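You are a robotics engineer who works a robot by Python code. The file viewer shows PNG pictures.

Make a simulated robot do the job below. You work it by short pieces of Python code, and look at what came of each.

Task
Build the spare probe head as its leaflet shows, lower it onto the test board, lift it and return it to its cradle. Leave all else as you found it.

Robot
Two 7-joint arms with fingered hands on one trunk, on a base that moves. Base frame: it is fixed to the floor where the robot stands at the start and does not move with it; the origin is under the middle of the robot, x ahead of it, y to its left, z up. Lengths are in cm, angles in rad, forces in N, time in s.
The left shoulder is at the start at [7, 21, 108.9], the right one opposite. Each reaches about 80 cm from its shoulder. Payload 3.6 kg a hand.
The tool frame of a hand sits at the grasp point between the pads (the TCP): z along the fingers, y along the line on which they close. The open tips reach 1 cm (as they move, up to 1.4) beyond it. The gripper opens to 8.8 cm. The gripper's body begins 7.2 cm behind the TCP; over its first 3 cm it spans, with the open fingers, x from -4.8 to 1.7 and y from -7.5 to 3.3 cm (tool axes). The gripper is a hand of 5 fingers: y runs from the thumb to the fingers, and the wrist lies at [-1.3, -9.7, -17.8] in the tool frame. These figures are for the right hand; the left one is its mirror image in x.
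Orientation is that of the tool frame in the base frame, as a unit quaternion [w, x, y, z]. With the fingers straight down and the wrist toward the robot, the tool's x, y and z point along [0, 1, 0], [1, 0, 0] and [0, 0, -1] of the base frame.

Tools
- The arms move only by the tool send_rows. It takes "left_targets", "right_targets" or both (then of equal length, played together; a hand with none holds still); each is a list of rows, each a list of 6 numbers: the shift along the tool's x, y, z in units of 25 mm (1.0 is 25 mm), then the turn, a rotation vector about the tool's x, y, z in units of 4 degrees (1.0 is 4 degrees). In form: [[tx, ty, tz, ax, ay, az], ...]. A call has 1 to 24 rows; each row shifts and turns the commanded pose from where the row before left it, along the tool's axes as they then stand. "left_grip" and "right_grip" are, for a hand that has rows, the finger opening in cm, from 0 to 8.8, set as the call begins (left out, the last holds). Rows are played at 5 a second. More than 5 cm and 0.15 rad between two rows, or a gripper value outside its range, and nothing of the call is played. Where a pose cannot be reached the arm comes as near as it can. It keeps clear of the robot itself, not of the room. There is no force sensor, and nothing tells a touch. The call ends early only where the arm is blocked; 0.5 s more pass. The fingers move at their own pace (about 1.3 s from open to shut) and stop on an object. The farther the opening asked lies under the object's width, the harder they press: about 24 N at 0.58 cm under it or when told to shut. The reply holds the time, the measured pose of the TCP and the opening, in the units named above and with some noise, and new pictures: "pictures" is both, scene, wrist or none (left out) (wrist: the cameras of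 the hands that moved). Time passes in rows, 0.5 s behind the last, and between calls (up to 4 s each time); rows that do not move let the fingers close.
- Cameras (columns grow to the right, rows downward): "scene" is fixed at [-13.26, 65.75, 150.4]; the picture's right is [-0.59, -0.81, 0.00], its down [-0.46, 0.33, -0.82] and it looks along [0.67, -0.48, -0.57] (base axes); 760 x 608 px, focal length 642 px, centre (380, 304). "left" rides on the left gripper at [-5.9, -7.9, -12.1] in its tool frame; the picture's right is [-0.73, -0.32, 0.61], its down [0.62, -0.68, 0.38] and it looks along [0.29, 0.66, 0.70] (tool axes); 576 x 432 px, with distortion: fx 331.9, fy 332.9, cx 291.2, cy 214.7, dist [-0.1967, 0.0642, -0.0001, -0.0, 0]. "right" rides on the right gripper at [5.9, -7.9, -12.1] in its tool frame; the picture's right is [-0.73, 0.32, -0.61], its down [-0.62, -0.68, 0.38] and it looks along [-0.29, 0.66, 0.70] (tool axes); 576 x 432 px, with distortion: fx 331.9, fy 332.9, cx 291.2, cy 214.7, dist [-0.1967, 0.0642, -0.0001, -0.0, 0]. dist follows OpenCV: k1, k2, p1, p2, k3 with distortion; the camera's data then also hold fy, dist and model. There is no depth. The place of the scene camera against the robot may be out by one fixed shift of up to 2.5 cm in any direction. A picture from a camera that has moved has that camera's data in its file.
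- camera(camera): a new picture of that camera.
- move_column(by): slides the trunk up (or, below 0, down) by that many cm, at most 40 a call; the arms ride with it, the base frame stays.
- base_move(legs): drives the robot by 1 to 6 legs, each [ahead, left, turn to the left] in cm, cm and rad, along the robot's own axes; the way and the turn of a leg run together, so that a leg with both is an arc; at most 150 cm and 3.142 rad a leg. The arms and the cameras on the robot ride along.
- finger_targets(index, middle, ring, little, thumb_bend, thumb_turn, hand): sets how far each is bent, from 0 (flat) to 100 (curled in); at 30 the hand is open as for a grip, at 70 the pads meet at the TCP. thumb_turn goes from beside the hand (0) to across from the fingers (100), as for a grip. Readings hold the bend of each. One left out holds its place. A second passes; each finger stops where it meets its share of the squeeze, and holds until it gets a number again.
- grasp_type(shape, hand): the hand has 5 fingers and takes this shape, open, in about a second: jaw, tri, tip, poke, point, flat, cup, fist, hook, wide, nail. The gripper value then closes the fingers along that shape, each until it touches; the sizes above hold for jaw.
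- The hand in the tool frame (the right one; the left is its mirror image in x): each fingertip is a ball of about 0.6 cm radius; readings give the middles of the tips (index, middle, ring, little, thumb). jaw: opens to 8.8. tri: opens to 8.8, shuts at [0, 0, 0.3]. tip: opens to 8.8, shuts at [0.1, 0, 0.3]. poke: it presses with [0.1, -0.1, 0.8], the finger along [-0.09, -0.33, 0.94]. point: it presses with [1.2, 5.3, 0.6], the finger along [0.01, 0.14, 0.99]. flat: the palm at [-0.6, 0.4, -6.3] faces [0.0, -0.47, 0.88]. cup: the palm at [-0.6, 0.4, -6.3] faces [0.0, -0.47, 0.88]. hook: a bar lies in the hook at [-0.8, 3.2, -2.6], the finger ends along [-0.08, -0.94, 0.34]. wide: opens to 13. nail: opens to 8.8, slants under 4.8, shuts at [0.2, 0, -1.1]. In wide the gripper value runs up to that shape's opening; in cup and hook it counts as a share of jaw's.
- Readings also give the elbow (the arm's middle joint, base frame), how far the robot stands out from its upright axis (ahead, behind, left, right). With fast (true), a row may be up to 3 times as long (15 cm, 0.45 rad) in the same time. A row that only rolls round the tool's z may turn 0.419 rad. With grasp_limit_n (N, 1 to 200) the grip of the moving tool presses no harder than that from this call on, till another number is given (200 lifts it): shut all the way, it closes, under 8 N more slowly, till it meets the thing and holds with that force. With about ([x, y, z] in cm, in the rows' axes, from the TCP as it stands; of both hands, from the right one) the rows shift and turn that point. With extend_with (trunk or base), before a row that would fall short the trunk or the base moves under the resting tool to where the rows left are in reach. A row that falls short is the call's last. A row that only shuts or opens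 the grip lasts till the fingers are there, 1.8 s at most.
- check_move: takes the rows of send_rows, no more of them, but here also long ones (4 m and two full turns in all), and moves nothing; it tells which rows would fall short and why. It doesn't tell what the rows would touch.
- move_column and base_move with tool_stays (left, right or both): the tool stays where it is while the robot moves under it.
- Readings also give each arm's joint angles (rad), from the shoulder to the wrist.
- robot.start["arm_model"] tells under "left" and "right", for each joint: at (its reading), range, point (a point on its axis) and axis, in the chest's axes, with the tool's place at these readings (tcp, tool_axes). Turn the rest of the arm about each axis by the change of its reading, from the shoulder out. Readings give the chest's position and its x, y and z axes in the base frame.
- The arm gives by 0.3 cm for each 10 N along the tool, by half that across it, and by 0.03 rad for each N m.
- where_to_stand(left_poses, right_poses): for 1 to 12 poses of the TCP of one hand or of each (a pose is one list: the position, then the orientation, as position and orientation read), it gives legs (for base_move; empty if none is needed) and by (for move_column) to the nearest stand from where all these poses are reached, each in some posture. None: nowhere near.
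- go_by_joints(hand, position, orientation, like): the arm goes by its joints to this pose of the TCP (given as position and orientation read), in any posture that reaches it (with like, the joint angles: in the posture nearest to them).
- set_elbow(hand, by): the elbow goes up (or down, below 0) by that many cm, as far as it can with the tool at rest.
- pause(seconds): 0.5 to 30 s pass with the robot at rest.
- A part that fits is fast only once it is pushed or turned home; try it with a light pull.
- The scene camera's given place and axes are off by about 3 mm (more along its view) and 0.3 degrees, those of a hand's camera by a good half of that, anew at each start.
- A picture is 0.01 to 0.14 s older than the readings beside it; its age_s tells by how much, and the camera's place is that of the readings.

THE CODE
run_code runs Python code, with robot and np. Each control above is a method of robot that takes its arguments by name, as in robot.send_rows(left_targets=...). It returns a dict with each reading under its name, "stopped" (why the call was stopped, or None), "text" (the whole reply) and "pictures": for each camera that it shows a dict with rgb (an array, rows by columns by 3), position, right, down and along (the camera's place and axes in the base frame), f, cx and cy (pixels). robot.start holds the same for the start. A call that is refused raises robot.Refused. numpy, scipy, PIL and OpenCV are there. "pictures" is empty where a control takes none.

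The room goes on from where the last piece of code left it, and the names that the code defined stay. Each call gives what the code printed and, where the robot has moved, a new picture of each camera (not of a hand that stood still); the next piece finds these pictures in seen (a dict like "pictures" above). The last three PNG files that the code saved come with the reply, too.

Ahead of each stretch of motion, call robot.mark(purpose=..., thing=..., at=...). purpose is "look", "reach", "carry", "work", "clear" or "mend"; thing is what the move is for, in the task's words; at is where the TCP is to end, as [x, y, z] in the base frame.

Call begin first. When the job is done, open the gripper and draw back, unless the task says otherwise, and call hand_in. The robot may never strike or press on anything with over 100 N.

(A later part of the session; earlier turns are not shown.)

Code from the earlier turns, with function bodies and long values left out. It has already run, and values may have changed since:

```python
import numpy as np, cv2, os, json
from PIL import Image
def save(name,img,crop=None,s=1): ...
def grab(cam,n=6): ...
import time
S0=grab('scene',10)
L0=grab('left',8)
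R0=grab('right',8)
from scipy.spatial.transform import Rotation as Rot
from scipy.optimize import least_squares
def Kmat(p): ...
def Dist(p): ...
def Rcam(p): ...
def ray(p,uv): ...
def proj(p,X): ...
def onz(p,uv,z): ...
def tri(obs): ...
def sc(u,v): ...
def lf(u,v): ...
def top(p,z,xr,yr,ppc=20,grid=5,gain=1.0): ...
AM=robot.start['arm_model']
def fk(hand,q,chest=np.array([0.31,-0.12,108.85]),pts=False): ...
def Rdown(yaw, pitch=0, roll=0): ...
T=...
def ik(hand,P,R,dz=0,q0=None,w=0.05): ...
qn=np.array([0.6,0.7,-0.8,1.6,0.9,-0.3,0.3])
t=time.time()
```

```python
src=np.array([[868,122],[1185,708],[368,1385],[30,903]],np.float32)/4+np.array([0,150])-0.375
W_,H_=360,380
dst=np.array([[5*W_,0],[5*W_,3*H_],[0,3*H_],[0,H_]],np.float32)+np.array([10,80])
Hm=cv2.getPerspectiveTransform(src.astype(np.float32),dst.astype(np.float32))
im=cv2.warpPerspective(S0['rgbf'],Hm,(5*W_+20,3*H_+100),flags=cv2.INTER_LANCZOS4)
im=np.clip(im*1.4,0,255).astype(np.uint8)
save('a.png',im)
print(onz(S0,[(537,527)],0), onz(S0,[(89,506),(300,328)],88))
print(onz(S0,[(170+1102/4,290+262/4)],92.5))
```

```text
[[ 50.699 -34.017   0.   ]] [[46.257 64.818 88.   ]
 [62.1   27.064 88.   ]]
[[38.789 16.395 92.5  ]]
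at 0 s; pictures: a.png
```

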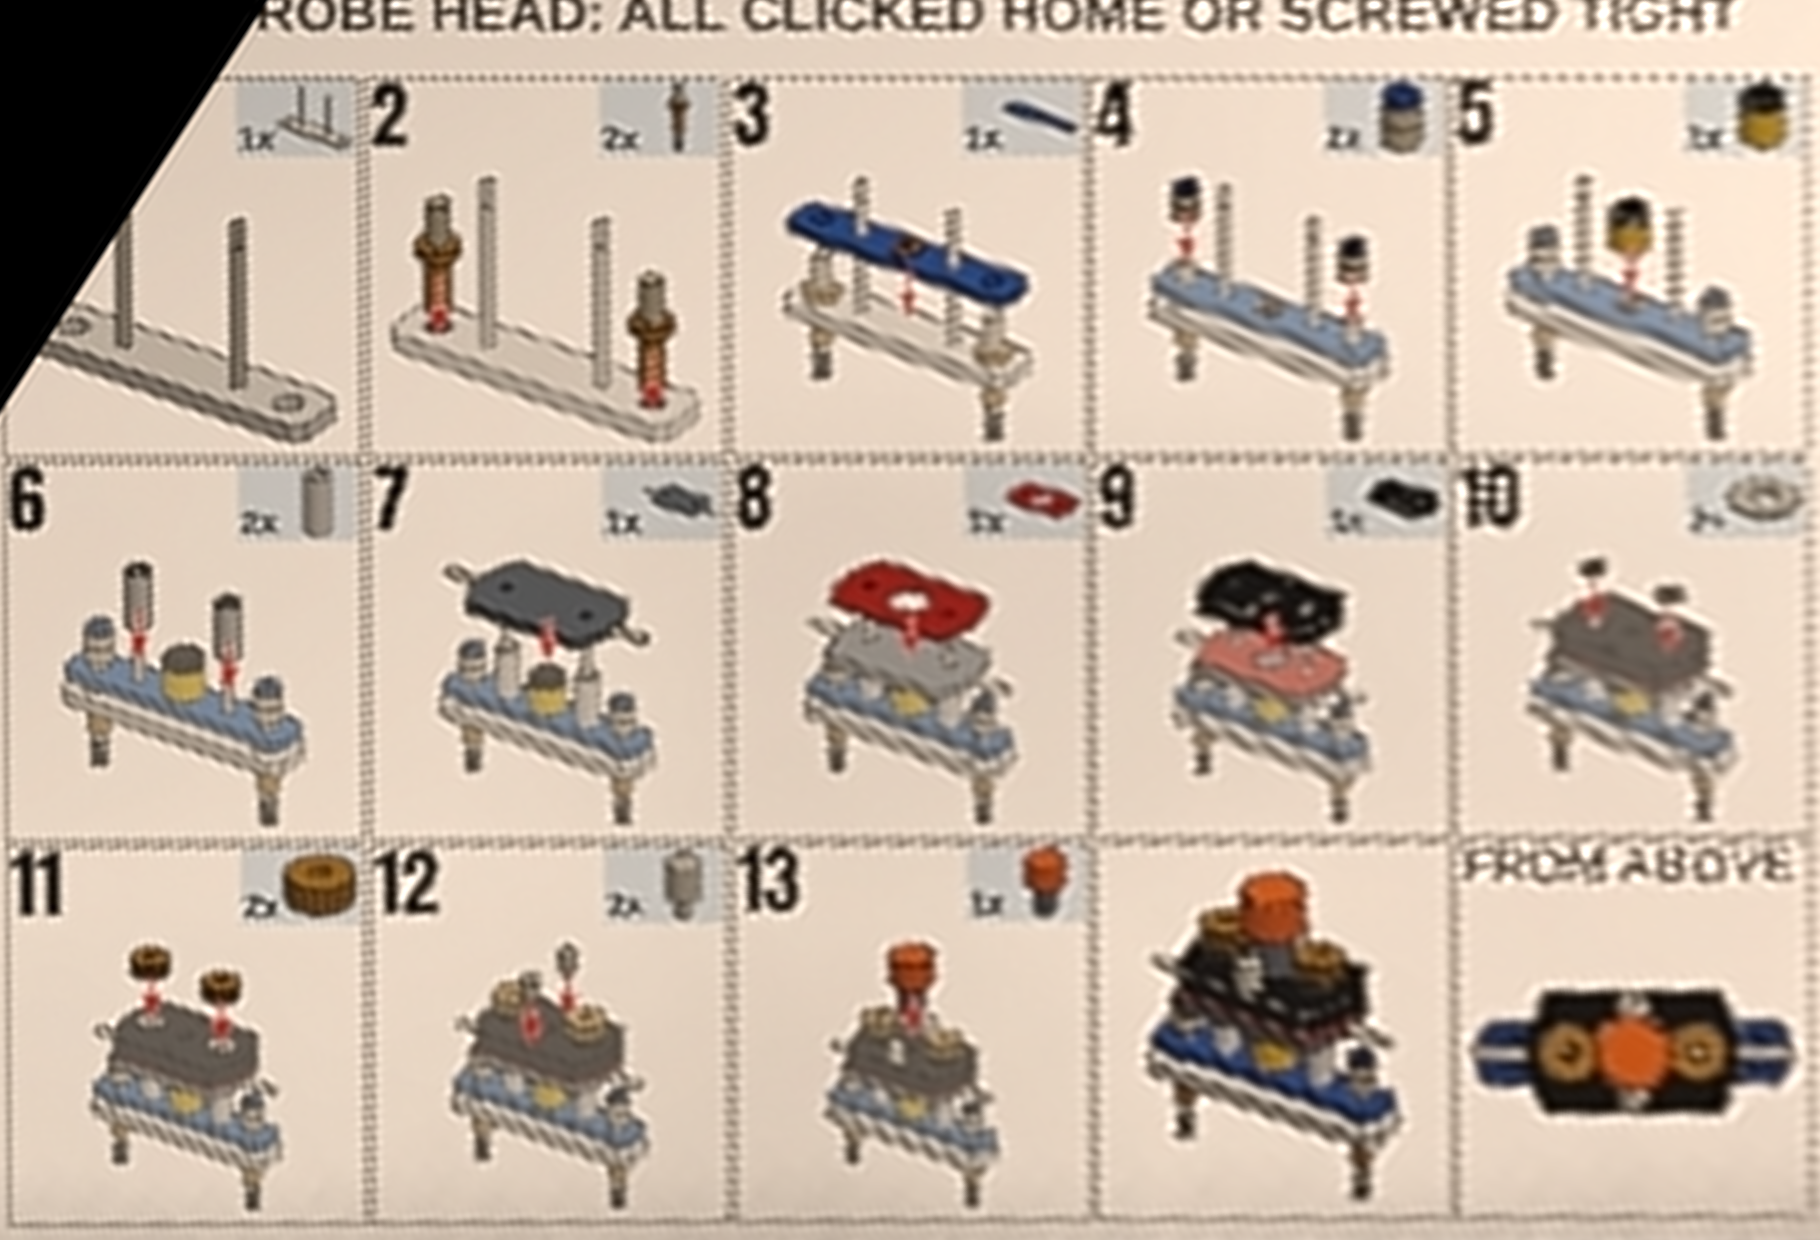

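```python
TH=np.radians(22.6)
# bench frame: X away from robot, Y to the left (base frame turned by TH)
RB=Rot.from_euler('z',TH).as_matrix()
def b2w(p): return np.array(p,float)@RB.T
def w2b(p): return np.array(p,float)@RB
def ikb(hand,pb,Rb,st,dz,q0=None,w=.3):
    return ik(hand,np.array(pb,float)-np.array([st[0],st[1],0]),Rb,dz,q0=qn if q0 is None else q0,w=w)
T={'plunger':('left',[35.7,15,95]),'fit':('left',[40,36.5,90]),'grey':('left',[51,17,90]),'cradleL':('left',[41.6,-5,94]),'cradleLhi':('left',[41.6,-10,106]),
'cradleR':('right',[41.6,0,100]),'cradleRhi':('right',[41.6,-5,108]),'red':('right',[58,-3.5,90]),'wash':('right',[59,-39,89]),'knob':('right',[58.4,-42,94]),'test':('right',[43,-39,100])}
for st,dz in (((-6,-2),14),((-6,-2),22)):
  print(st,'dz',dz)
  for k,(h,p) in T.items():
    s=''
    for yaw in (-60,-30,0,30,60,90):
        q,e,mg=ikb(h,p,Rdown(yaw),st,dz)
        lo,hi=np.array(AM[h]['range']).T
        s+=' %5.0f:%s'%(yaw,'%.2f(j%d)'%(mg,1+np.argmin(np.minimum(q-lo,hi-q))) if e<.1 else '   --   ')
    print('%10s'%k,s)
```

```text
(-6, -2) dz 14
   plunger    -60:0.33(j4)   -30:0.18(j4)     0:0.11(j4)    30:0.09(j3)    60:0.03(j3)    90:   --   
       fit    -60:0.48(j6)   -30:0.72(j4)     0:0.54(j4)    30:0.30(j6)    60:0.03(j6)    90:0.04(j6)
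      grey    -60:0.56(j6)   -30:0.62(j6)     0:0.41(j6)    30:0.21(j6)    60:0.15(j6)    90:   --   
   cradleL    -60:0.56(j6)   -30:0.39(j6)     0:0.25(j6)    30:0.17(j6)    60:   --       90:   --   
 cradleLhi    -60:0.53(j6)   -30:0.42(j6)     0:0.30(j6)    30:0.16(j6)    60:0.00(j6)    90:   --   
   cradleR    -60:   --      -30:0.21(j6)     0:0.29(j6)    30:0.41(j6)    60:0.54(j6)    90:0.49(j6)
 cradleRhi    -60:0.12(j6)   -30:0.24(j6)     0:0.31(j6)    30:0.41(j6)    60:0.50(j6)    90:0.40(j6)
       red    -60:0.00(j6)   -30:0.21(j6)     0:0.39(j6)    30:0.58(j6)    60:0.55(j6)    90:   --   
      wash    -60:0.25(j6)   -30:0.45(j6)     0:0.65(j6)    30:0.54(j6)    60:   --       90:   --   
      knob    -60:0.23(j6)   -30:0.42(j6)     0:0.60(j6)    30:0.48(j6)    60:   --       90:   --   
      test    -60:0.02(j6)   -30:0.16(j6)     0:0.47(j6)    30:0.56(j6)    60:0.35(j6)    90:0.08(j6)
(-6, -2) dz 22
   plunger    -60:0.47(j4)   -30:0.32(j4)     0:0.16(j6)    30:0.04(j6)    60:0.04(j3)    90:   --   
       fit    -60:0.52(j6)   -30:0.85(j6)     0:0.71(j4)    30:0.40(j6)    60:0.10(j6)    90:0.06(j6)
      grey    -60:0.60(j6)   -30:0.70(j6)     0:0.48(j6)    30:0.23(j6)    60:0.14(j6)    90:0.06(j6)
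   cradleL    -60:0.59(j6)   -30:0.39(j6)     0:0.20(j6)    30:   --       60:   --       90:   --   
 cradleLhi    -60:0.54(j6)   -30:0.40(j6)     0:0.26(j6)    30:0.15(j6)    60:   --       90:   --   
   cradleR    -60:   --      -30:0.16(j6)     0:0.23(j6)    30:0.39(j6)    60:0.57(j6)    90:0.53(j6)
 cradleRhi    -60:0.15(j6)   -30:0.23(j6)     0:0.28(j6)    30:0.41(j6)    60:0.54(j6)    90:0.47(j6)
       red    -60:   --      -30:0.25(j6)     0:0.47(j6)    30:0.60(j2)    60:0.49(j2)    90:   --   
      wash    -60:0.34(j6)   -30:0.56(j6)     0:0.76(j6)    30:0.35(j4)    60:   --       90:   --   
      knob    -60:0.30(j6)   -30:0.52(j6)     0:0.70(j6)    30:0.51(j6)    60:   --       90:   --   
      test    -60:0.06(j6)   -30:0.26(j6)     0:0.58(j4)    30:0.71(j6)    60:0.45(j6)    90:0.17(j6)
at 0 s; pictures: none, as the robot has not moved
```

```python
V={'S0':S0,'L0':L0,'R0':R0}
LOG=[]
def rd(r):
    return {k:v for k,v in r.items() if k not in('pictures','text')}
robot.mark(purpose='reach',thing='probe head parts on the bench',at=[45.5,22.4,114.5])
r=robot.move_column(by=16); print(r['text']); LOG.append(rd(r))
V['L1']=grab('left',3); V['R1']=grab('right',3); V['S1']=grab('scene',3)
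r=robot.base_move(legs=[[-5.5,-3.2,0.394]]); print(r['text']); LOG.append(rd(r))
V['L2']=grab('left',3); V['R2']=grab('right',3); V['S2']=grab('scene',3)
save('a.png',V['L1']['rgb'],s=2); save('b.png',V['S1']['rgb'],s=1.5)
```

```text
time: 2.6
left_position: [56.67, 5.14, 114.57]
left_orientation: [-0.001, 0.707, 0.707, -0.001]
left_gripper_width: 8.79
left_shape: jaw
left_bend: [30.0, 30.0, 30.0, 30.0, 30.0, 97.0]
left_fingertips: [[-0.54, 4.93, 0.18], [0.83, 4.92, 0.23], [2.27, 5.06, 0.01], [3.56, 4.8, -1.53], [0.02, -4.95, 0.06]]
left_joint angles: [1.777, 0.499, -1.595, 1.744, 1.147, -1.414, 1.283]
left_elbow: [34.77, 33.08, 130.64]
right_position: [40.55, -40.03, 114.98]
right_orientation: [-0.001, 0.707, 0.707, 0.001]
right_gripper_width: 8.78
right_shape: jaw
right_bend: [30.0, 30.0, 30.0, 30.0, 30.0, 97.0]
right_fingertips: [[0.54, 4.87, 0.26], [-0.89, 4.99, 0.3], [-2.34, 4.98, -0.06], [-3.63, 4.84, -1.59], [-0.03, -4.93, 0.07]]
right_joint angles: [0.29, 2.302, -0.475, 2.215, 1.831, -0.497, 0.44]
right_elbow: [3.81, -44.59, 144.52]
trunk travel left (down, up): [-78.5, 15.5]
robot x, y, heading: [-0.01, 0.15, 0.003]
stands out: [63.1, 26.7, 39.0, 52.1]
chest position: [0.24, -0.15, 124.92]
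chest axes: [[1.0, 0.0, -0.0024], [0.0, 1.0, 0.001], [0.0024, -0.001, 1.0]]
time: 4.6
left_position: [45.34, 22.77, 114.74]
left_orientation: [-0.002, 0.552, 0.834, 0.0]
left_gripper_width: 8.79
left_shape: jaw
left_bend: [30.0, 30.0, 30.0, 30.0, 30.0, 97.0]
left_fingertips: [[-0.54, 4.93, 0.18], [0.83, 4.92, 0.23], [2.27, 5.06, 0.01], [3.56, 4.8, -1.53], [0.02, -4.95, 0.06]]
left_joint angles: [1.778, 0.499, -1.595, 1.744, 1.147, -1.414, 1.283]
left_elbow: [14.3, 39.89, 130.76]
right_position: [48.1, -25.0, 114.99]
right_orientation: [-0.001, 0.553, 0.833, 0.0]
right_gripper_width: 8.78
right_shape: jaw
right_bend: [30.0, 30.0, 30.0, 30.0, 30.0, 97.0]
right_fingertips: [[0.54, 4.87, 0.26], [-0.89, 4.99, 0.3], [-2.34, 4.98, -0.06], [-3.63, 4.84, -1.59], [-0.03, -4.93, 0.07]]
right_joint angles: [0.29, 2.302, -0.473, 2.217, 1.833, -0.497, 0.44]
right_elbow: [16.25, -44.06, 144.31]
trunk travel left (down, up): [-78.5, 15.5]
robot x, y, heading: [-4.42, -4.26, 0.398]
stands out: [63.0, 26.7, 39.0, 52.1]
chest position: [-4.43, -4.12, 124.87]
chest axes: [[0.921, 0.3895, -0.0019], [-0.3895, 0.921, 0.001], [0.0021, -0.0002, 1.0]]
at 5 s; pictures: scene, right, left, a.png, b.png
```

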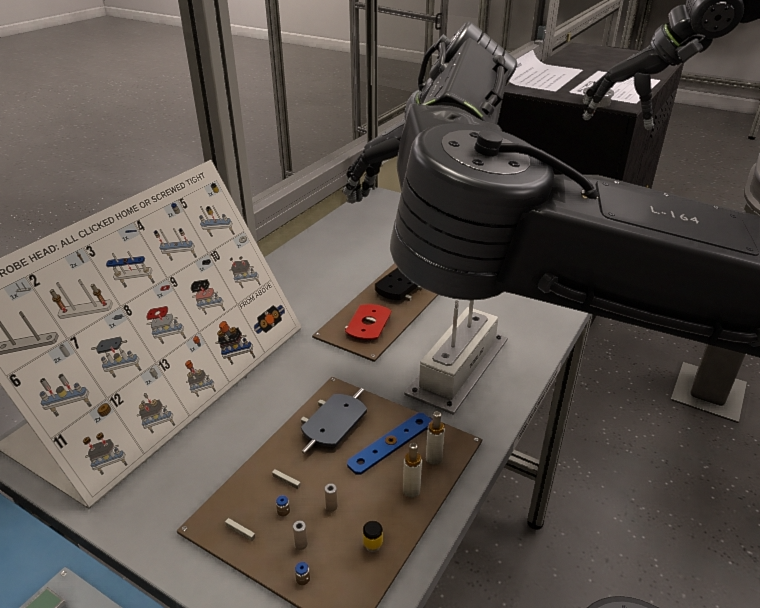

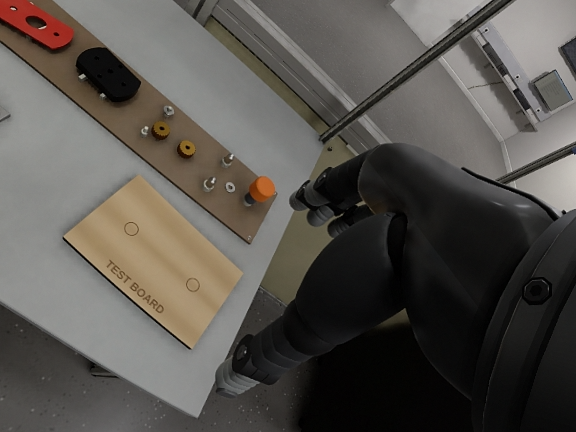

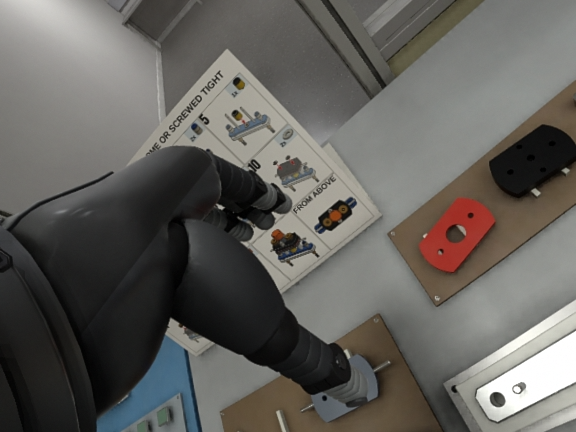

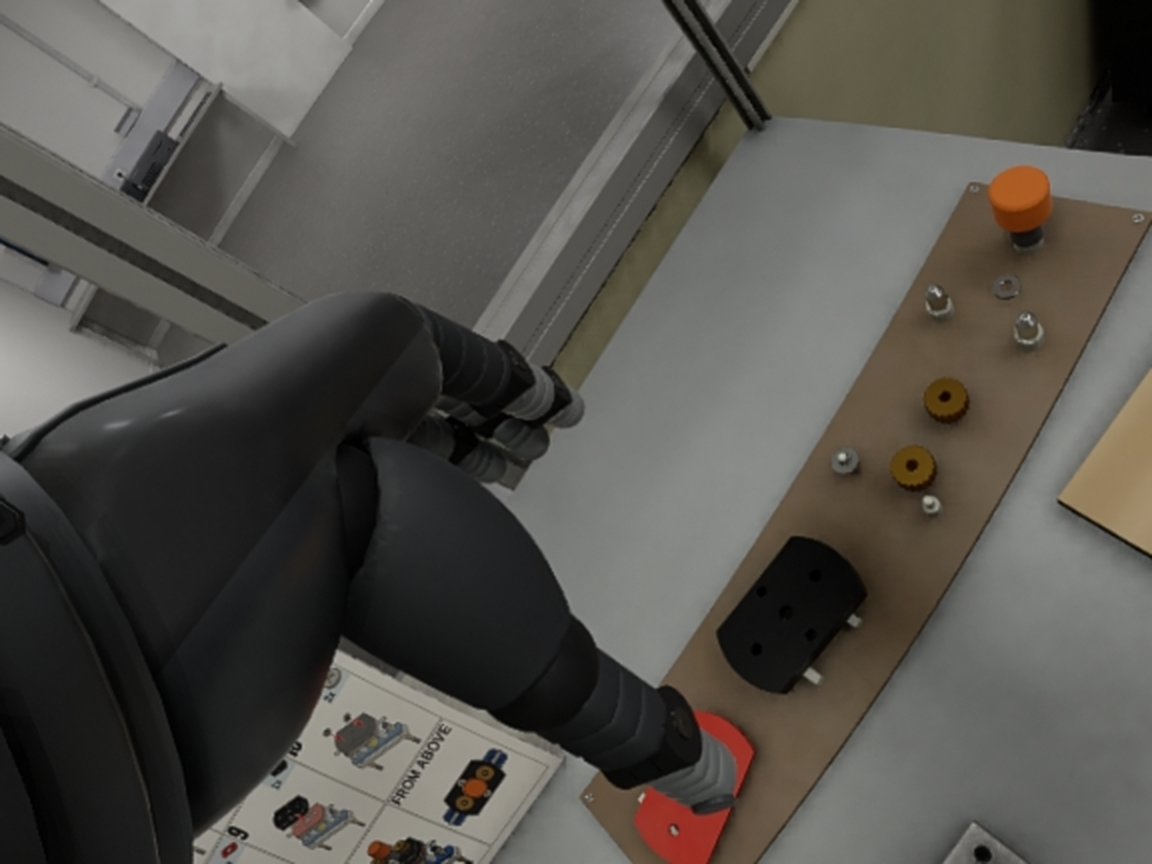

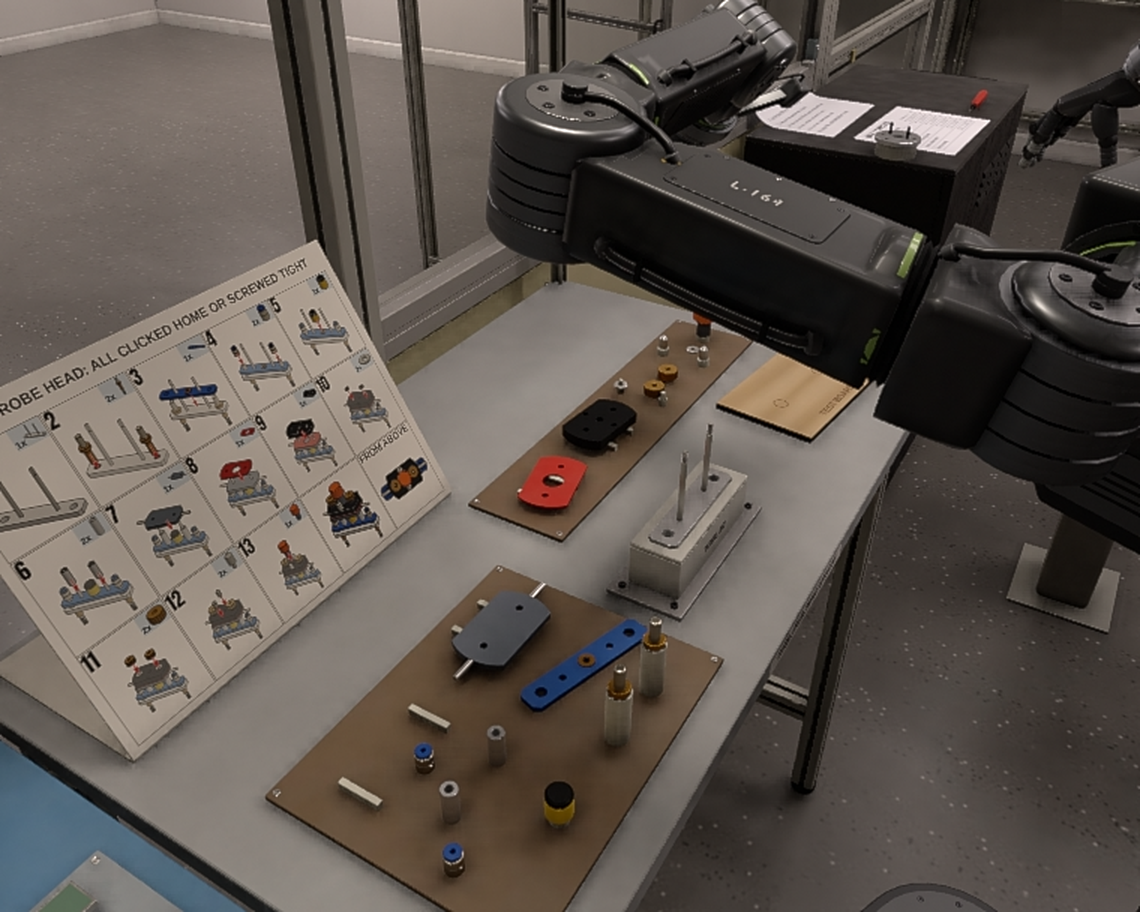

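```python
def quatR(q): return Rot.from_quat([q[1],q[2],q[3],q[0]]).as_matrix()
for nm,r_,h in (('L0',robot.start,'left'),('L1',LOG[0],'left'),('L2',LOG[1],'left'),('R0',robot.start,'right'),('R1',LOG[0],'right'),('R2',LOG[1],'right')):
    A=quatR(r_[h+'_orientation']); p=V[nm]
    print(nm,(p['position']-r_[h+'_position'])@A,(A.T@Rcam(p)).T.ravel())
def zoom(p,c,hw,s,name=None,gain=1.0,marks=None,hh=None,step=10):
    hh=hh or hw
    x0,y0=int(round(c[0]-hw)),int(round(c[1]-hh))
    M=np.array([[s,0,-s*x0+(s-1)/2],[0,s,-s*y0+(s-1)/2]],float)
    src=p['rgbf'] if 'rgbf' in p else p['rgb'].astype(np.float32)
    im=cv2.warpAffine(src,M,(int(2*hw*s),int(2*hh*s)),flags=cv2.INTER_CUBIC)
    im=np.clip(255*(np.clip(im,0,255)/255)**(1/gain),0,255).astype(np.uint8).copy()
    for x in range(int(np.ceil(x0/step)*step),x0+2*hw,step):
        X=int(round(M[0,0]*x+M[0,2])); cv2.line(im,(X,0),(X,8),(0,255,255),1); cv2.putText(im,str(x),(X-12,20),0,.4,(0,255,255),1)
    for y in range(int(np.ceil(y0/step)*step),y0+2*hh,step):
        Y=int(round(M[1,1]*y+M[1,2])); cv2.line(im,(0,Y),(8,Y),(0,255,255),1); cv2.putText(im,str(y),(10,Y+4),0,.4,(0,255,255),1)
    if marks is not None:
        for m in marks:
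            col=(0,255,0)
            if isinstance(m,tuple) and len(m)==2 and isinstance(m[1],tuple): m,col=m
            m=np.array(m,float).reshape(-1,2)@M[:,:2].T+M[:,2]
            for q in m:
                if np.all(np.abs(q)<1e5): cv2.circle(im,(int(round(q[0]*16)),int(round(q[1]*16))),20 if len(m)>1 else 40,col,-1,cv2.LINE_AA,4)
    if name: Image.fromarray(im).save(name)
    return im
zoom(V['S1'],(455,345),65,9,'a.png',hh=75)
zoom(V['L2'],(496,360),80,7,'b.png')
zoom(V['S1'],(400,450),60,10,'c.png',gain=1.3)
```

```text
L0 [ -5.823  -7.817 -12.217] [-0.726 -0.322  0.607  0.624 -0.68   0.385  0.289  0.659  0.695]
L1 [ -5.9    -7.854 -12.028] [-0.725 -0.323  0.608  0.624 -0.682  0.382  0.291  0.657  0.696]
L2 [ -5.897  -7.87  -12.012] [-0.726 -0.324  0.607  0.624 -0.681  0.383  0.289  0.656  0.697]
R0 [  5.727  -7.753 -12.143] [-0.725  0.325 -0.608 -0.625 -0.681  0.381 -0.29   0.656  0.697]
R1 [  6.004  -7.96  -11.993] [-0.726  0.324 -0.606 -0.624 -0.681  0.383 -0.288  0.657  0.697]
R2 [  5.764  -7.957 -12.122] [-0.725  0.324 -0.608 -0.625 -0.681  0.383 -0.29   0.657  0.696]
at 5 s; pictures: a.png, b.png, c.png
```

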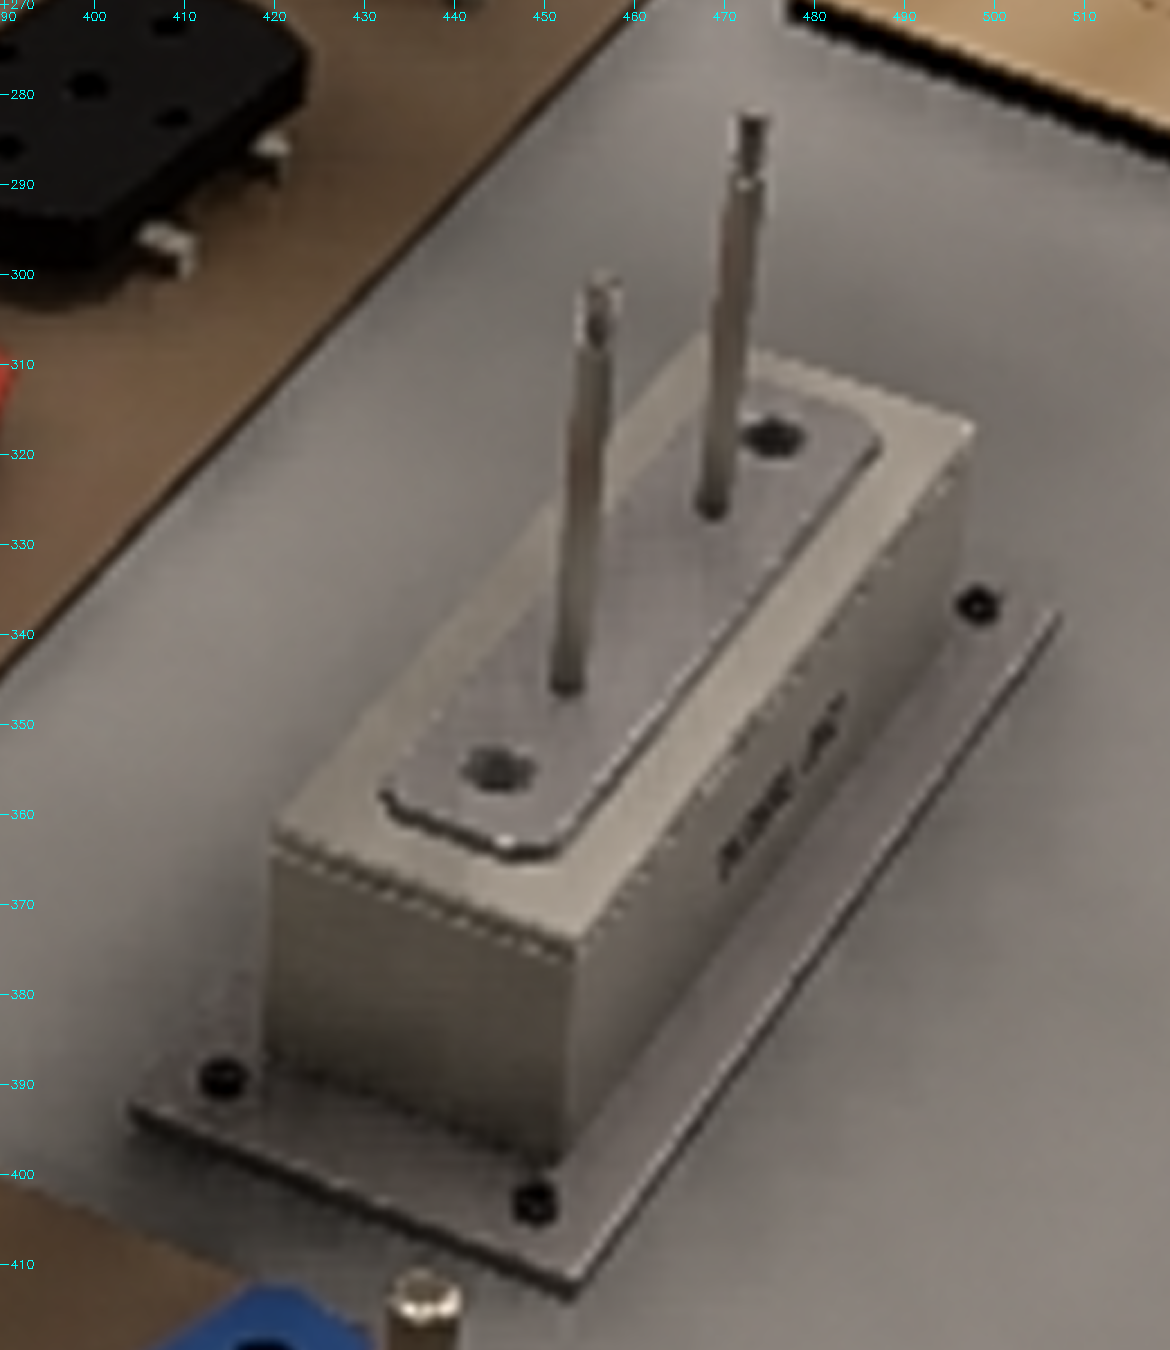

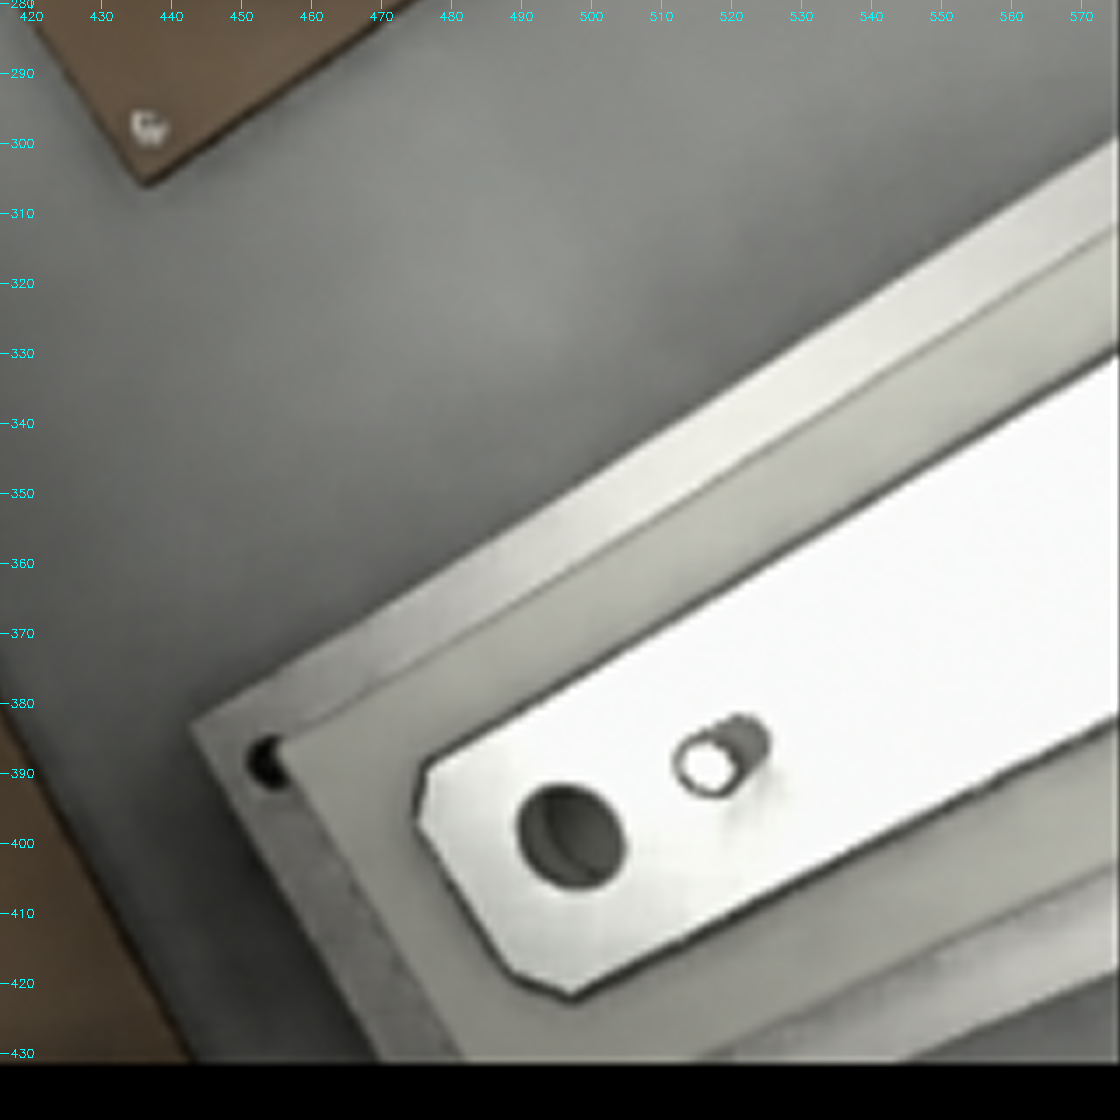

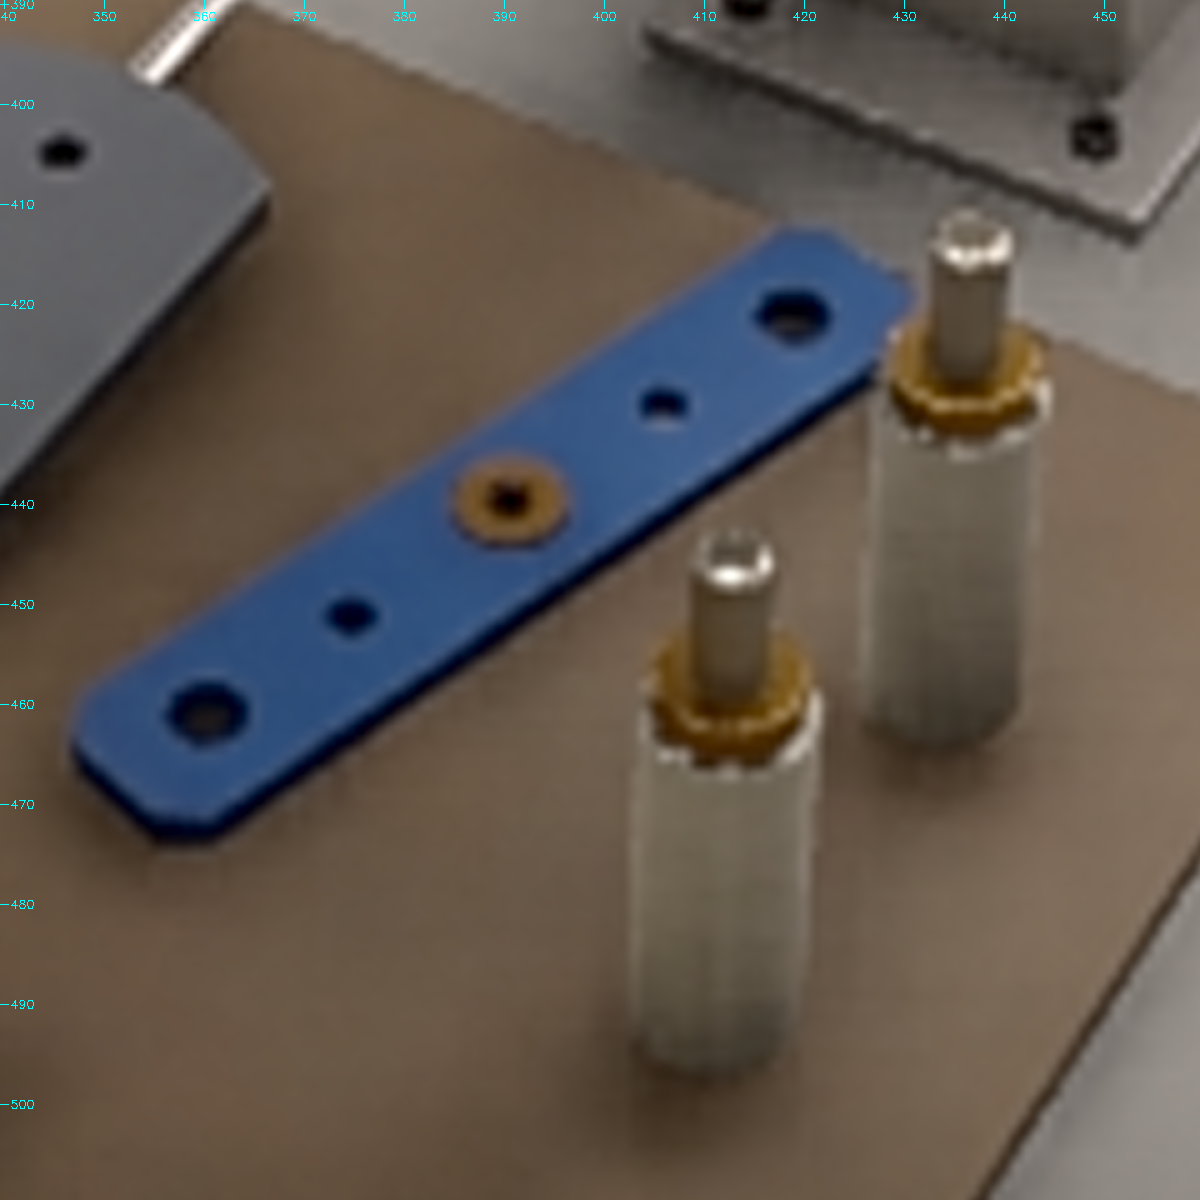

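```python
for k in ('L0','L1','L2','R0','R1','R2'): print(k,V[k]['position'],w2b(V[k]['position']),V[k]['along'])
import pickle
def dump(): pickle.dump({'V':{k:{a:b for a,b in v.items() if a!='rgbf'} for k,v in V.items()},'LOG':LOG},open('state.pkl','wb'))
dump()
zoom(V['R2'],(150,150),150,4,'a.png',step=20)
zoom(V['L2'],(470,200),105,5,'b.png',step=20)
zoom(V['S1'],(410,290),100,6,'c.png',step=20)
```

```text
L0 [ 48.84  -0.64 110.72] [ 44.844 -19.36  110.72 ] [ 0.657  0.29  -0.695]
L1 [ 48.85  -0.76 126.62] [ 44.807 -19.474 126.62 ] [ 0.655  0.291 -0.698]
L2 [ 40.44  14.24 126.75] [ 42.807  -2.394 126.75 ] [ 0.489  0.524 -0.697]
R0 [ 32.63 -34.13 111.13] [ 17.008 -44.049 111.13 ] [ 0.657 -0.289 -0.697]
R1 [ 32.59 -34.06 126.99] [ 16.998 -43.969 126.99 ] [ 0.657 -0.286 -0.698]
R2 [ 38.55 -22.79 127.13] [ 26.832 -35.855 127.13 ] [ 0.717 -0.011 -0.697]
at 5 s; pictures: a.png, b.png, c.png
```

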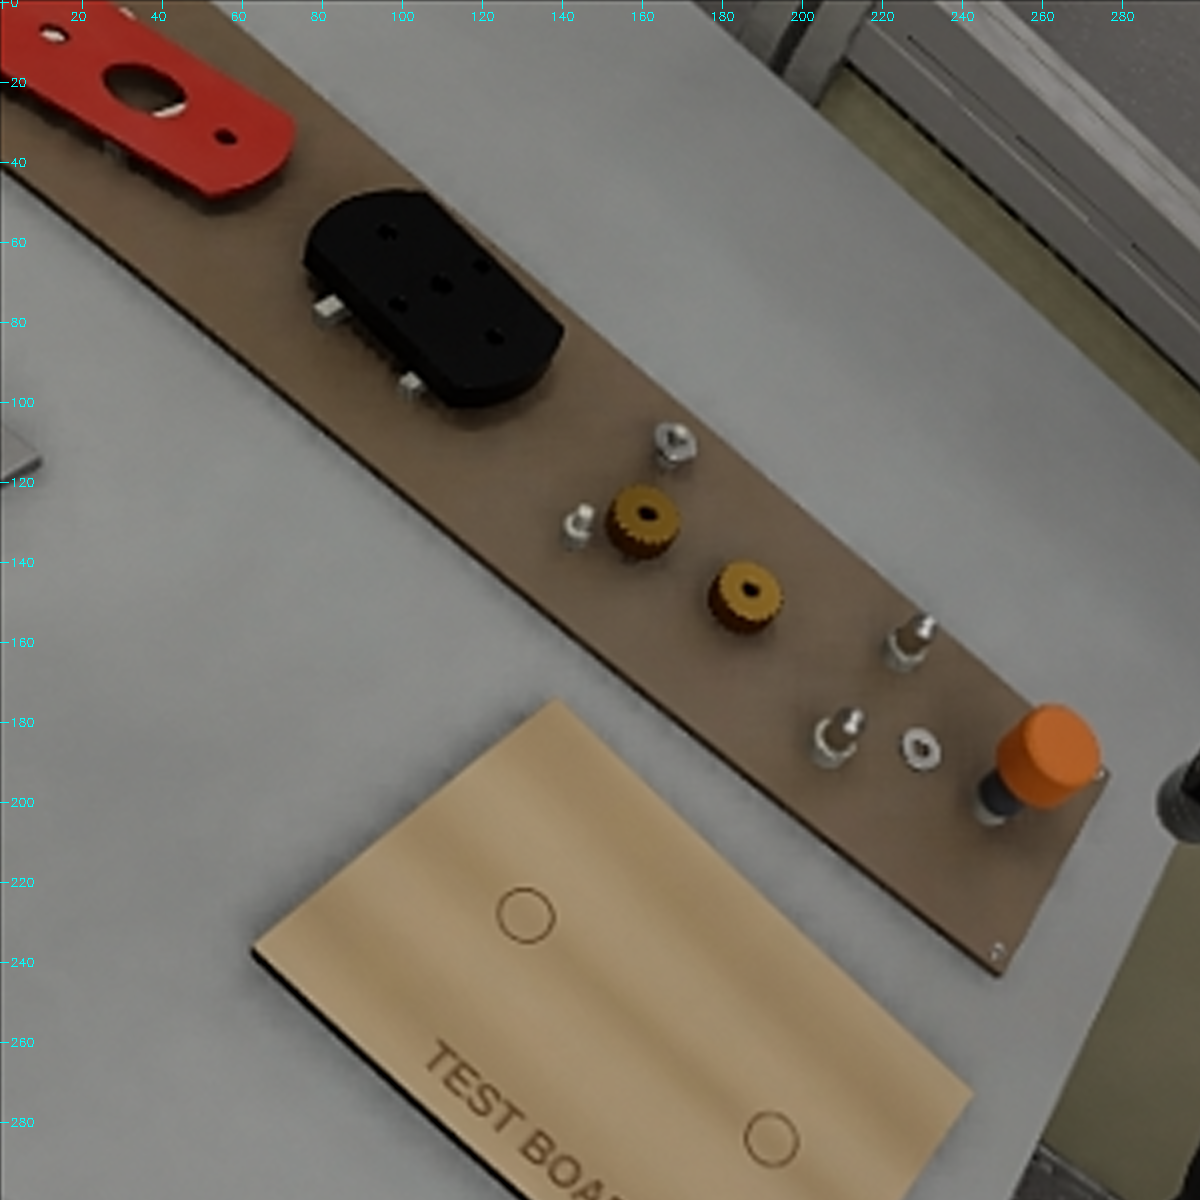

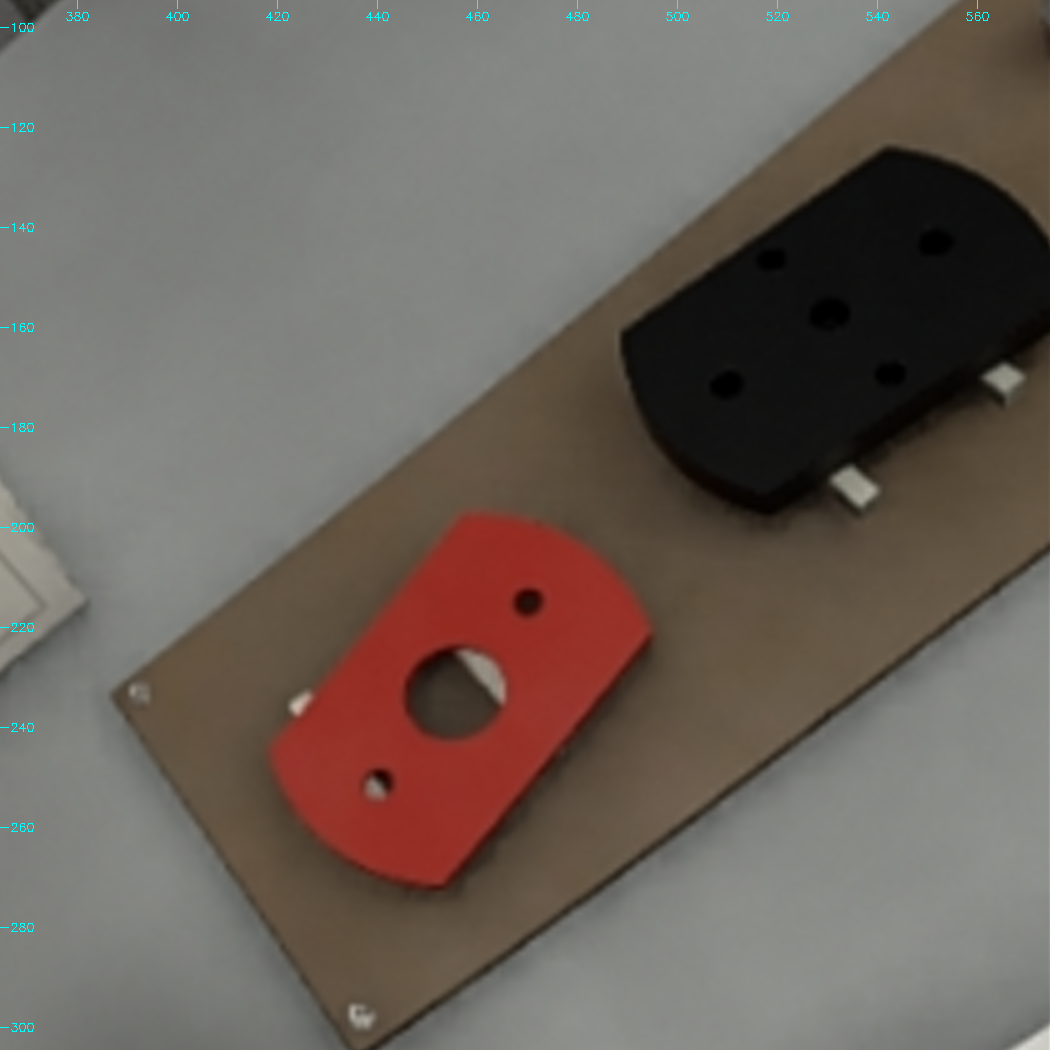

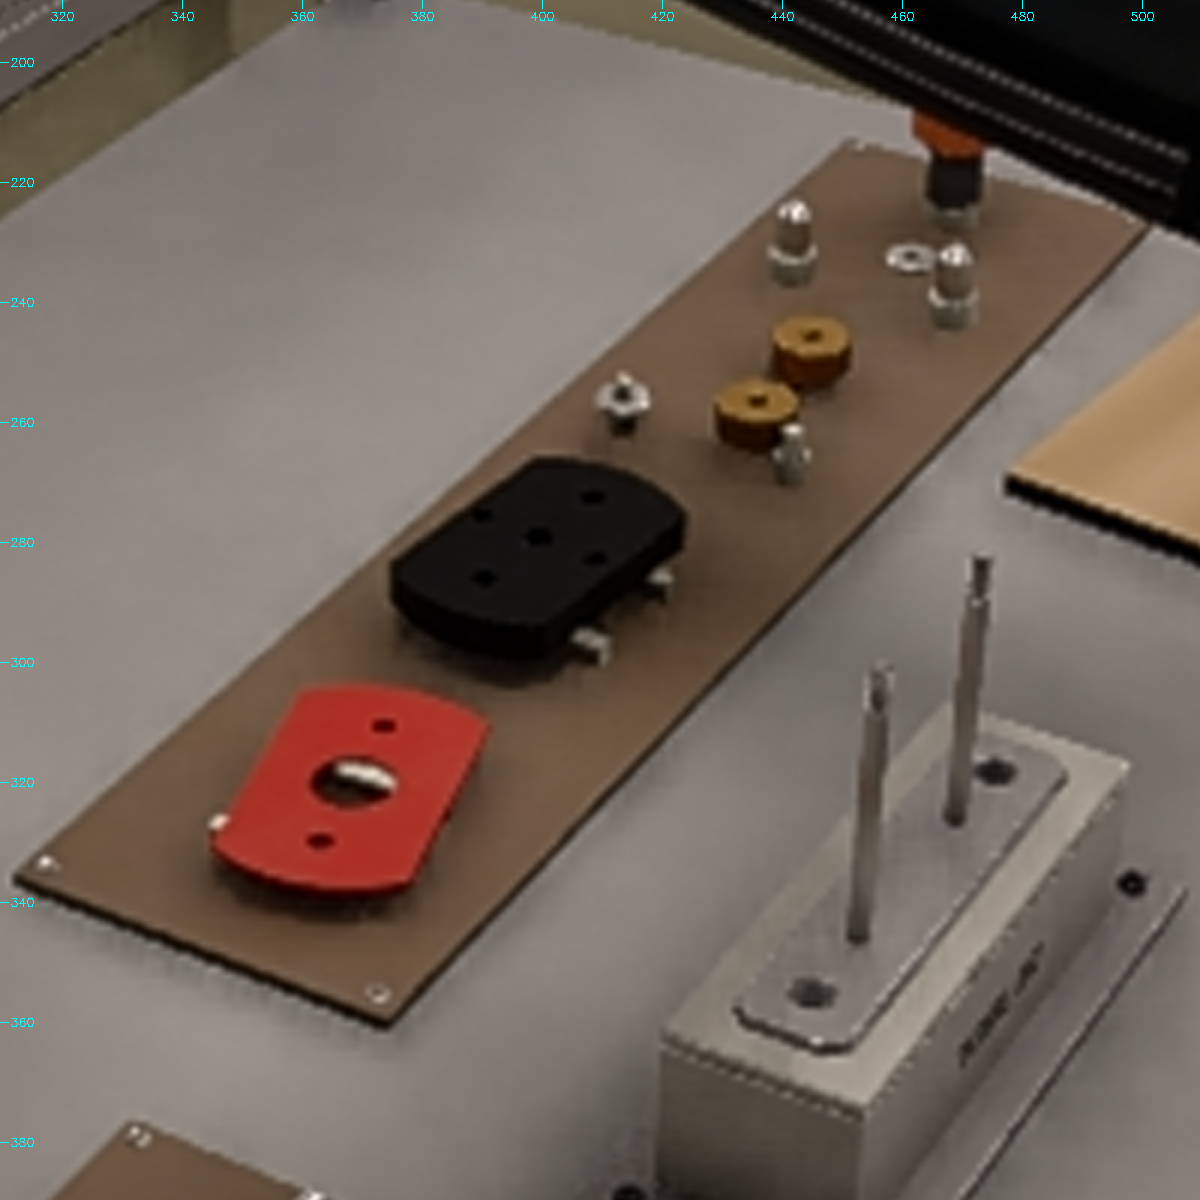

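```python
def tobench(p,cam):
    if p.get('bench'): return p
    p['cam']=cam; p['bench']=True
    for k in ['position','right','down','along']: p[k]=w2b(p[k])
    p['rep']=(p['position'].copy(),Rcam(p)); return p
for k,v in V.items(): tobench(v,{'S':'scene','L':'left','R':'right'}[k[0]])
def setpose(p,t,R):
    p['position']=np.array(t,float); p['right'],p['down'],p['along']=R[:,0].copy(),R[:,1].copy(),R[:,2].copy()
OBS={}   # (view,landmark)->(uv,sigma)
def addz(view,org,s,d,sig=0.4):
    for k,(X,Y) in d.items(): OBS[(view,k)]=(np.array([org[0]+(X+.5)/s-.5,org[1]+(Y+.5)/s-.5]),sig)
addz('S1',(310,190),6,dict(FTnl=(378,993),FTfl=(46,863),FTfr=(858,146),redL=(320,841),redR=(384,726),bkL=(484,578),bkR=(592,496),bkC=(538,537),bkF=(480,514),bkN=(594,558),nut1=(758,401),nut2=(812,336),wash=(910,257),TBfl=(1005,475),LTfr=(138,1135)))
addz('S1',(390,270),9,dict(holeL=(497,770),holeR=(773,438),CSfl=(223,1078),CSnl=(536,1202),CSnr=(978,606),studL=(600,280),studR=(752,120)))
addz('S1',(420,160),5,dict(TBcL=(503,544),TBcR=(627,436),FTnr=(393,331)))
addz('R2',(0,0),4,dict(redL=(53,33),redR=(225,136),bkL=(387,232),bkR=(494,337),bkC=(441,284),bkF=(482,265),bkN=(398,304),nut1=(647,513),nut2=(751,589),wash=(921,749),FTnr=(997,953),FTfr=(1099,773),TBfl=(557,699),TBcL=(526,915),TBcR=(771,1139)))
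addz('L2',(365,95),5,dict(redL=(377,784),redR=(527,601),bkL=(726,384),bkR=(935,242),bkC=(829,313),bkF=(771,259),bkN=(890,373),FTfl=(139,692),FTnl=(361,1017)))
addz('L2',(416,280),7,dict(holeL=(571,836),studL=(706,766),CSfl=(272,762)))
addz('L2',(0,0),1,dict(LTfr=(376.5,320.5)),1.0)
addz('L1',(0,0),2,dict(bkL=(756,649),bkR=(815,576),bkC=(786,612),bkF=(761,591),bkN=(811,635),nut1=(912,465),nut2=(945,397),wash=(1006,287),FTfr=(974,188),FTnr=(1138,218),FTfl=(588,797),redL=(674,830),TBfl=(1060,499)))
addz('L0',(200,0),3,dict(bkL=(297,899),bkR=(423,737),bkC=(360,818),bkF=(318,776),bkN=(405,863),nut1=(633,496),nut2=(704,355),wash=(836,152),redL=(132,1278),TBfl=(958,547)))
addz('R0',(0,0),1,dict(TBcL=(43,10),TBcR=(149,72)),1.0)
LM={}; MNT={'left':np.zeros(6),'right':np.zeros(6)}
def prior_pose(p,m=None):
    t,R=p['rep']
    if p['cam']=='scene': return t,R
    m=MNT[p['cam']] if m is None else m
    return t+R@m[:3],R@Rot.from_rotvec(m[3:]).as_matrix()
def projRT(p,t,R,X):
    c=(np.reshape(X,(-1,3))-t)@R
    x=c[:,0]/c[:,2]; y=c[:,1]/c[:,2]; k1,k2,p1,p2,k3=Dist(p); r2=x*x+y*y
    f=1+k1*r2+k2*r2*r2
    return np.c_[p['f']*(x*f+2*p1*x*y)+p['cx'],p.get('fy',p['f'])*(y*f+p1*(r2+2*y*y))+p['cy']]
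def BA(verbose=True,extra=None):
    from scipy.sparse import lil_matrix
    names=sorted({k for v,k in OBS if sum((w,k) in OBS for w in V)>=2}); views=sorted({v for v,k in OBS if k in names})
    for k in names:
        if k not in LM: LM[k]=tri([(V[v],OBS[(v,k)][0]) for v in views if (v,k) in OBS])[0]
    ix={k:i for i,k in enumerate(names)}; nv=len(views)
    ob={v:[k for k in names if (v,k) in OBS] for v in views}
    UV={v:np.array([OBS[(v,k)][0] for k in ob[v]]) for v in views}; SG={v:np.array([OBS[(v,k)][1] for k in ob[v]])[:,None] for v in views}
    II={v:[ix[k] for k in ob[v]] for v in views}
    def pose(x,i):
        p=V[views[i]]; m={'left':x[:6],'right':x[6:12],'scene':None}[p['cam']]
        t,R=prior_pose(p,m); d=x[12+6*i:18+6*i]; return t+d[:3],Rot.from_rotvec(d[3:]).as_matrix()@R
    def f(x):
        X=x[12+6*nv:].reshape(-1,3); r=[x[:12]/np.array(([.15]*3+[.003]*3)*2)]
        for i,v in enumerate(views):
            t,R=pose(x,i); r.append(((projRT(V[v],t,R,X[II[v]])-UV[v])/SG[v]).ravel())
            r.append(x[12+6*i:18+6*i]/(np.array([1.5]*3+[.005]*3) if V[v]['cam']=='scene' else np.array([V[v].get('sp',.07)]*3+[V[v].get('sr',.002)]*3)))
        if extra: r.append(extra({k:X[ix[k]] for k in names}))
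        return np.concatenate(r)
    x0=np.r_[MNT['left'],MNT['right'],np.concatenate([V[v].get('dx',np.zeros(6)) for v in views]),np.concatenate([LM[k] for k in names])]
    s=least_squares(f,x0,loss='soft_l1',f_scale=2,x_scale='jac',max_nfev=25); x=s.x
    MNT['left'],MNT['right']=x[:6].copy(),x[6:12].copy()
    for k in names: LM[k]=x[12+6*nv:].reshape(-1,3)[ix[k]].copy()
    for i,v in enumerate(views):
        V[v]['dx']=x[12+6*i:18+6*i].copy(); setpose(V[v],*pose(x,i))
        e=proj(V[v],[LM[k] for k in ob[v]])-UV[v]; n=np.linalg.norm(e,axis=1)
        if verbose: print(v,len(n),'rms %.2f'%np.sqrt(np.mean(n**2)),'worst',ob[v][n.argmax()],'%.2f'%n.max(),V[v]['dx'][:3],V[v]['dx'][3:]*1000)
    for v,p in V.items():
        if p['cam']=='scene' and v!='S1': setpose(p,V['S1']['position'],Rcam(V['S1']))
    if verbose: print({k:(v[:3],v[3:]*1000) for k,v in MNT.items()})
BA()
for k,v in LM.items(): print(k,v)
```

```text
L0 10 rms 0.18 worst bkL 0.28 [-0.051 -0.014 -0.003] [0.101 0.867 1.006]
L1 13 rms 0.31 worst TBfl 0.80 [ 0.033  0.047 -0.008] [ 0.637 -0.715 -0.33 ]
L2 13 rms 0.34 worst LTfr 1.09 [ 0.035 -0.027 -0.005] [-0.906 -0.912 -0.027]
R0 2 rms 0.25 worst TBcR 0.36 [0.007 0.012 0.006] [ 0.206 -0.255  0.258]
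R2 15 rms 0.20 worst TBfl 0.42 [-0.026 -0.019  0.01 ] [ 0.064  0.347 -0.981]
S1 21 rms 0.21 worst FTnr 0.34 [ 0.008  1.629 -0.323] [ 2.21  -0.832  5.637]
{'left': (array([ 0.046, -0.012,  0.07 ]), array([ 0.113, -0.792, -1.748])), 'right': (array([ 0.027,  0.062, -0.127]), array([-1.016, -0.208,  1.537]))}
CSfl [45.48   5.735 86.985]
FTfl [65.541  2.156 86.873]
FTfr [ 65.949 -47.89   86.857]
FTnl [54.912  2.108 86.824]
FTnr [ 55.309 -47.901  86.823]
LTfr [56.897  9.989 86.917]
TBcL [ 44.839 -33.801  87.104]
TBcR [ 43.751 -44.207  87.027]
TBfl [ 51.754 -29.84   86.893]
bkC [ 60.897 -16.338  88.844]
bkF [ 62.968 -16.501  88.826]
bkL [ 61.114 -13.522  88.875]
bkN [ 58.854 -16.151  88.877]
bkR [ 60.62  -19.096  88.868]
holeL [42.715  1.926 91.89 ]
nut1 [ 59.435 -27.578  88.349]
nut2 [ 59.851 -32.188  88.353]
redL [59.016 -1.46  87.799]
redR [60.397 -6.885 87.864]
studL [42.721 -0.51  99.9  ]
wash [ 60.435 -41.008  86.981]
at 5 s; pictures: none, as the robot has not moved
```

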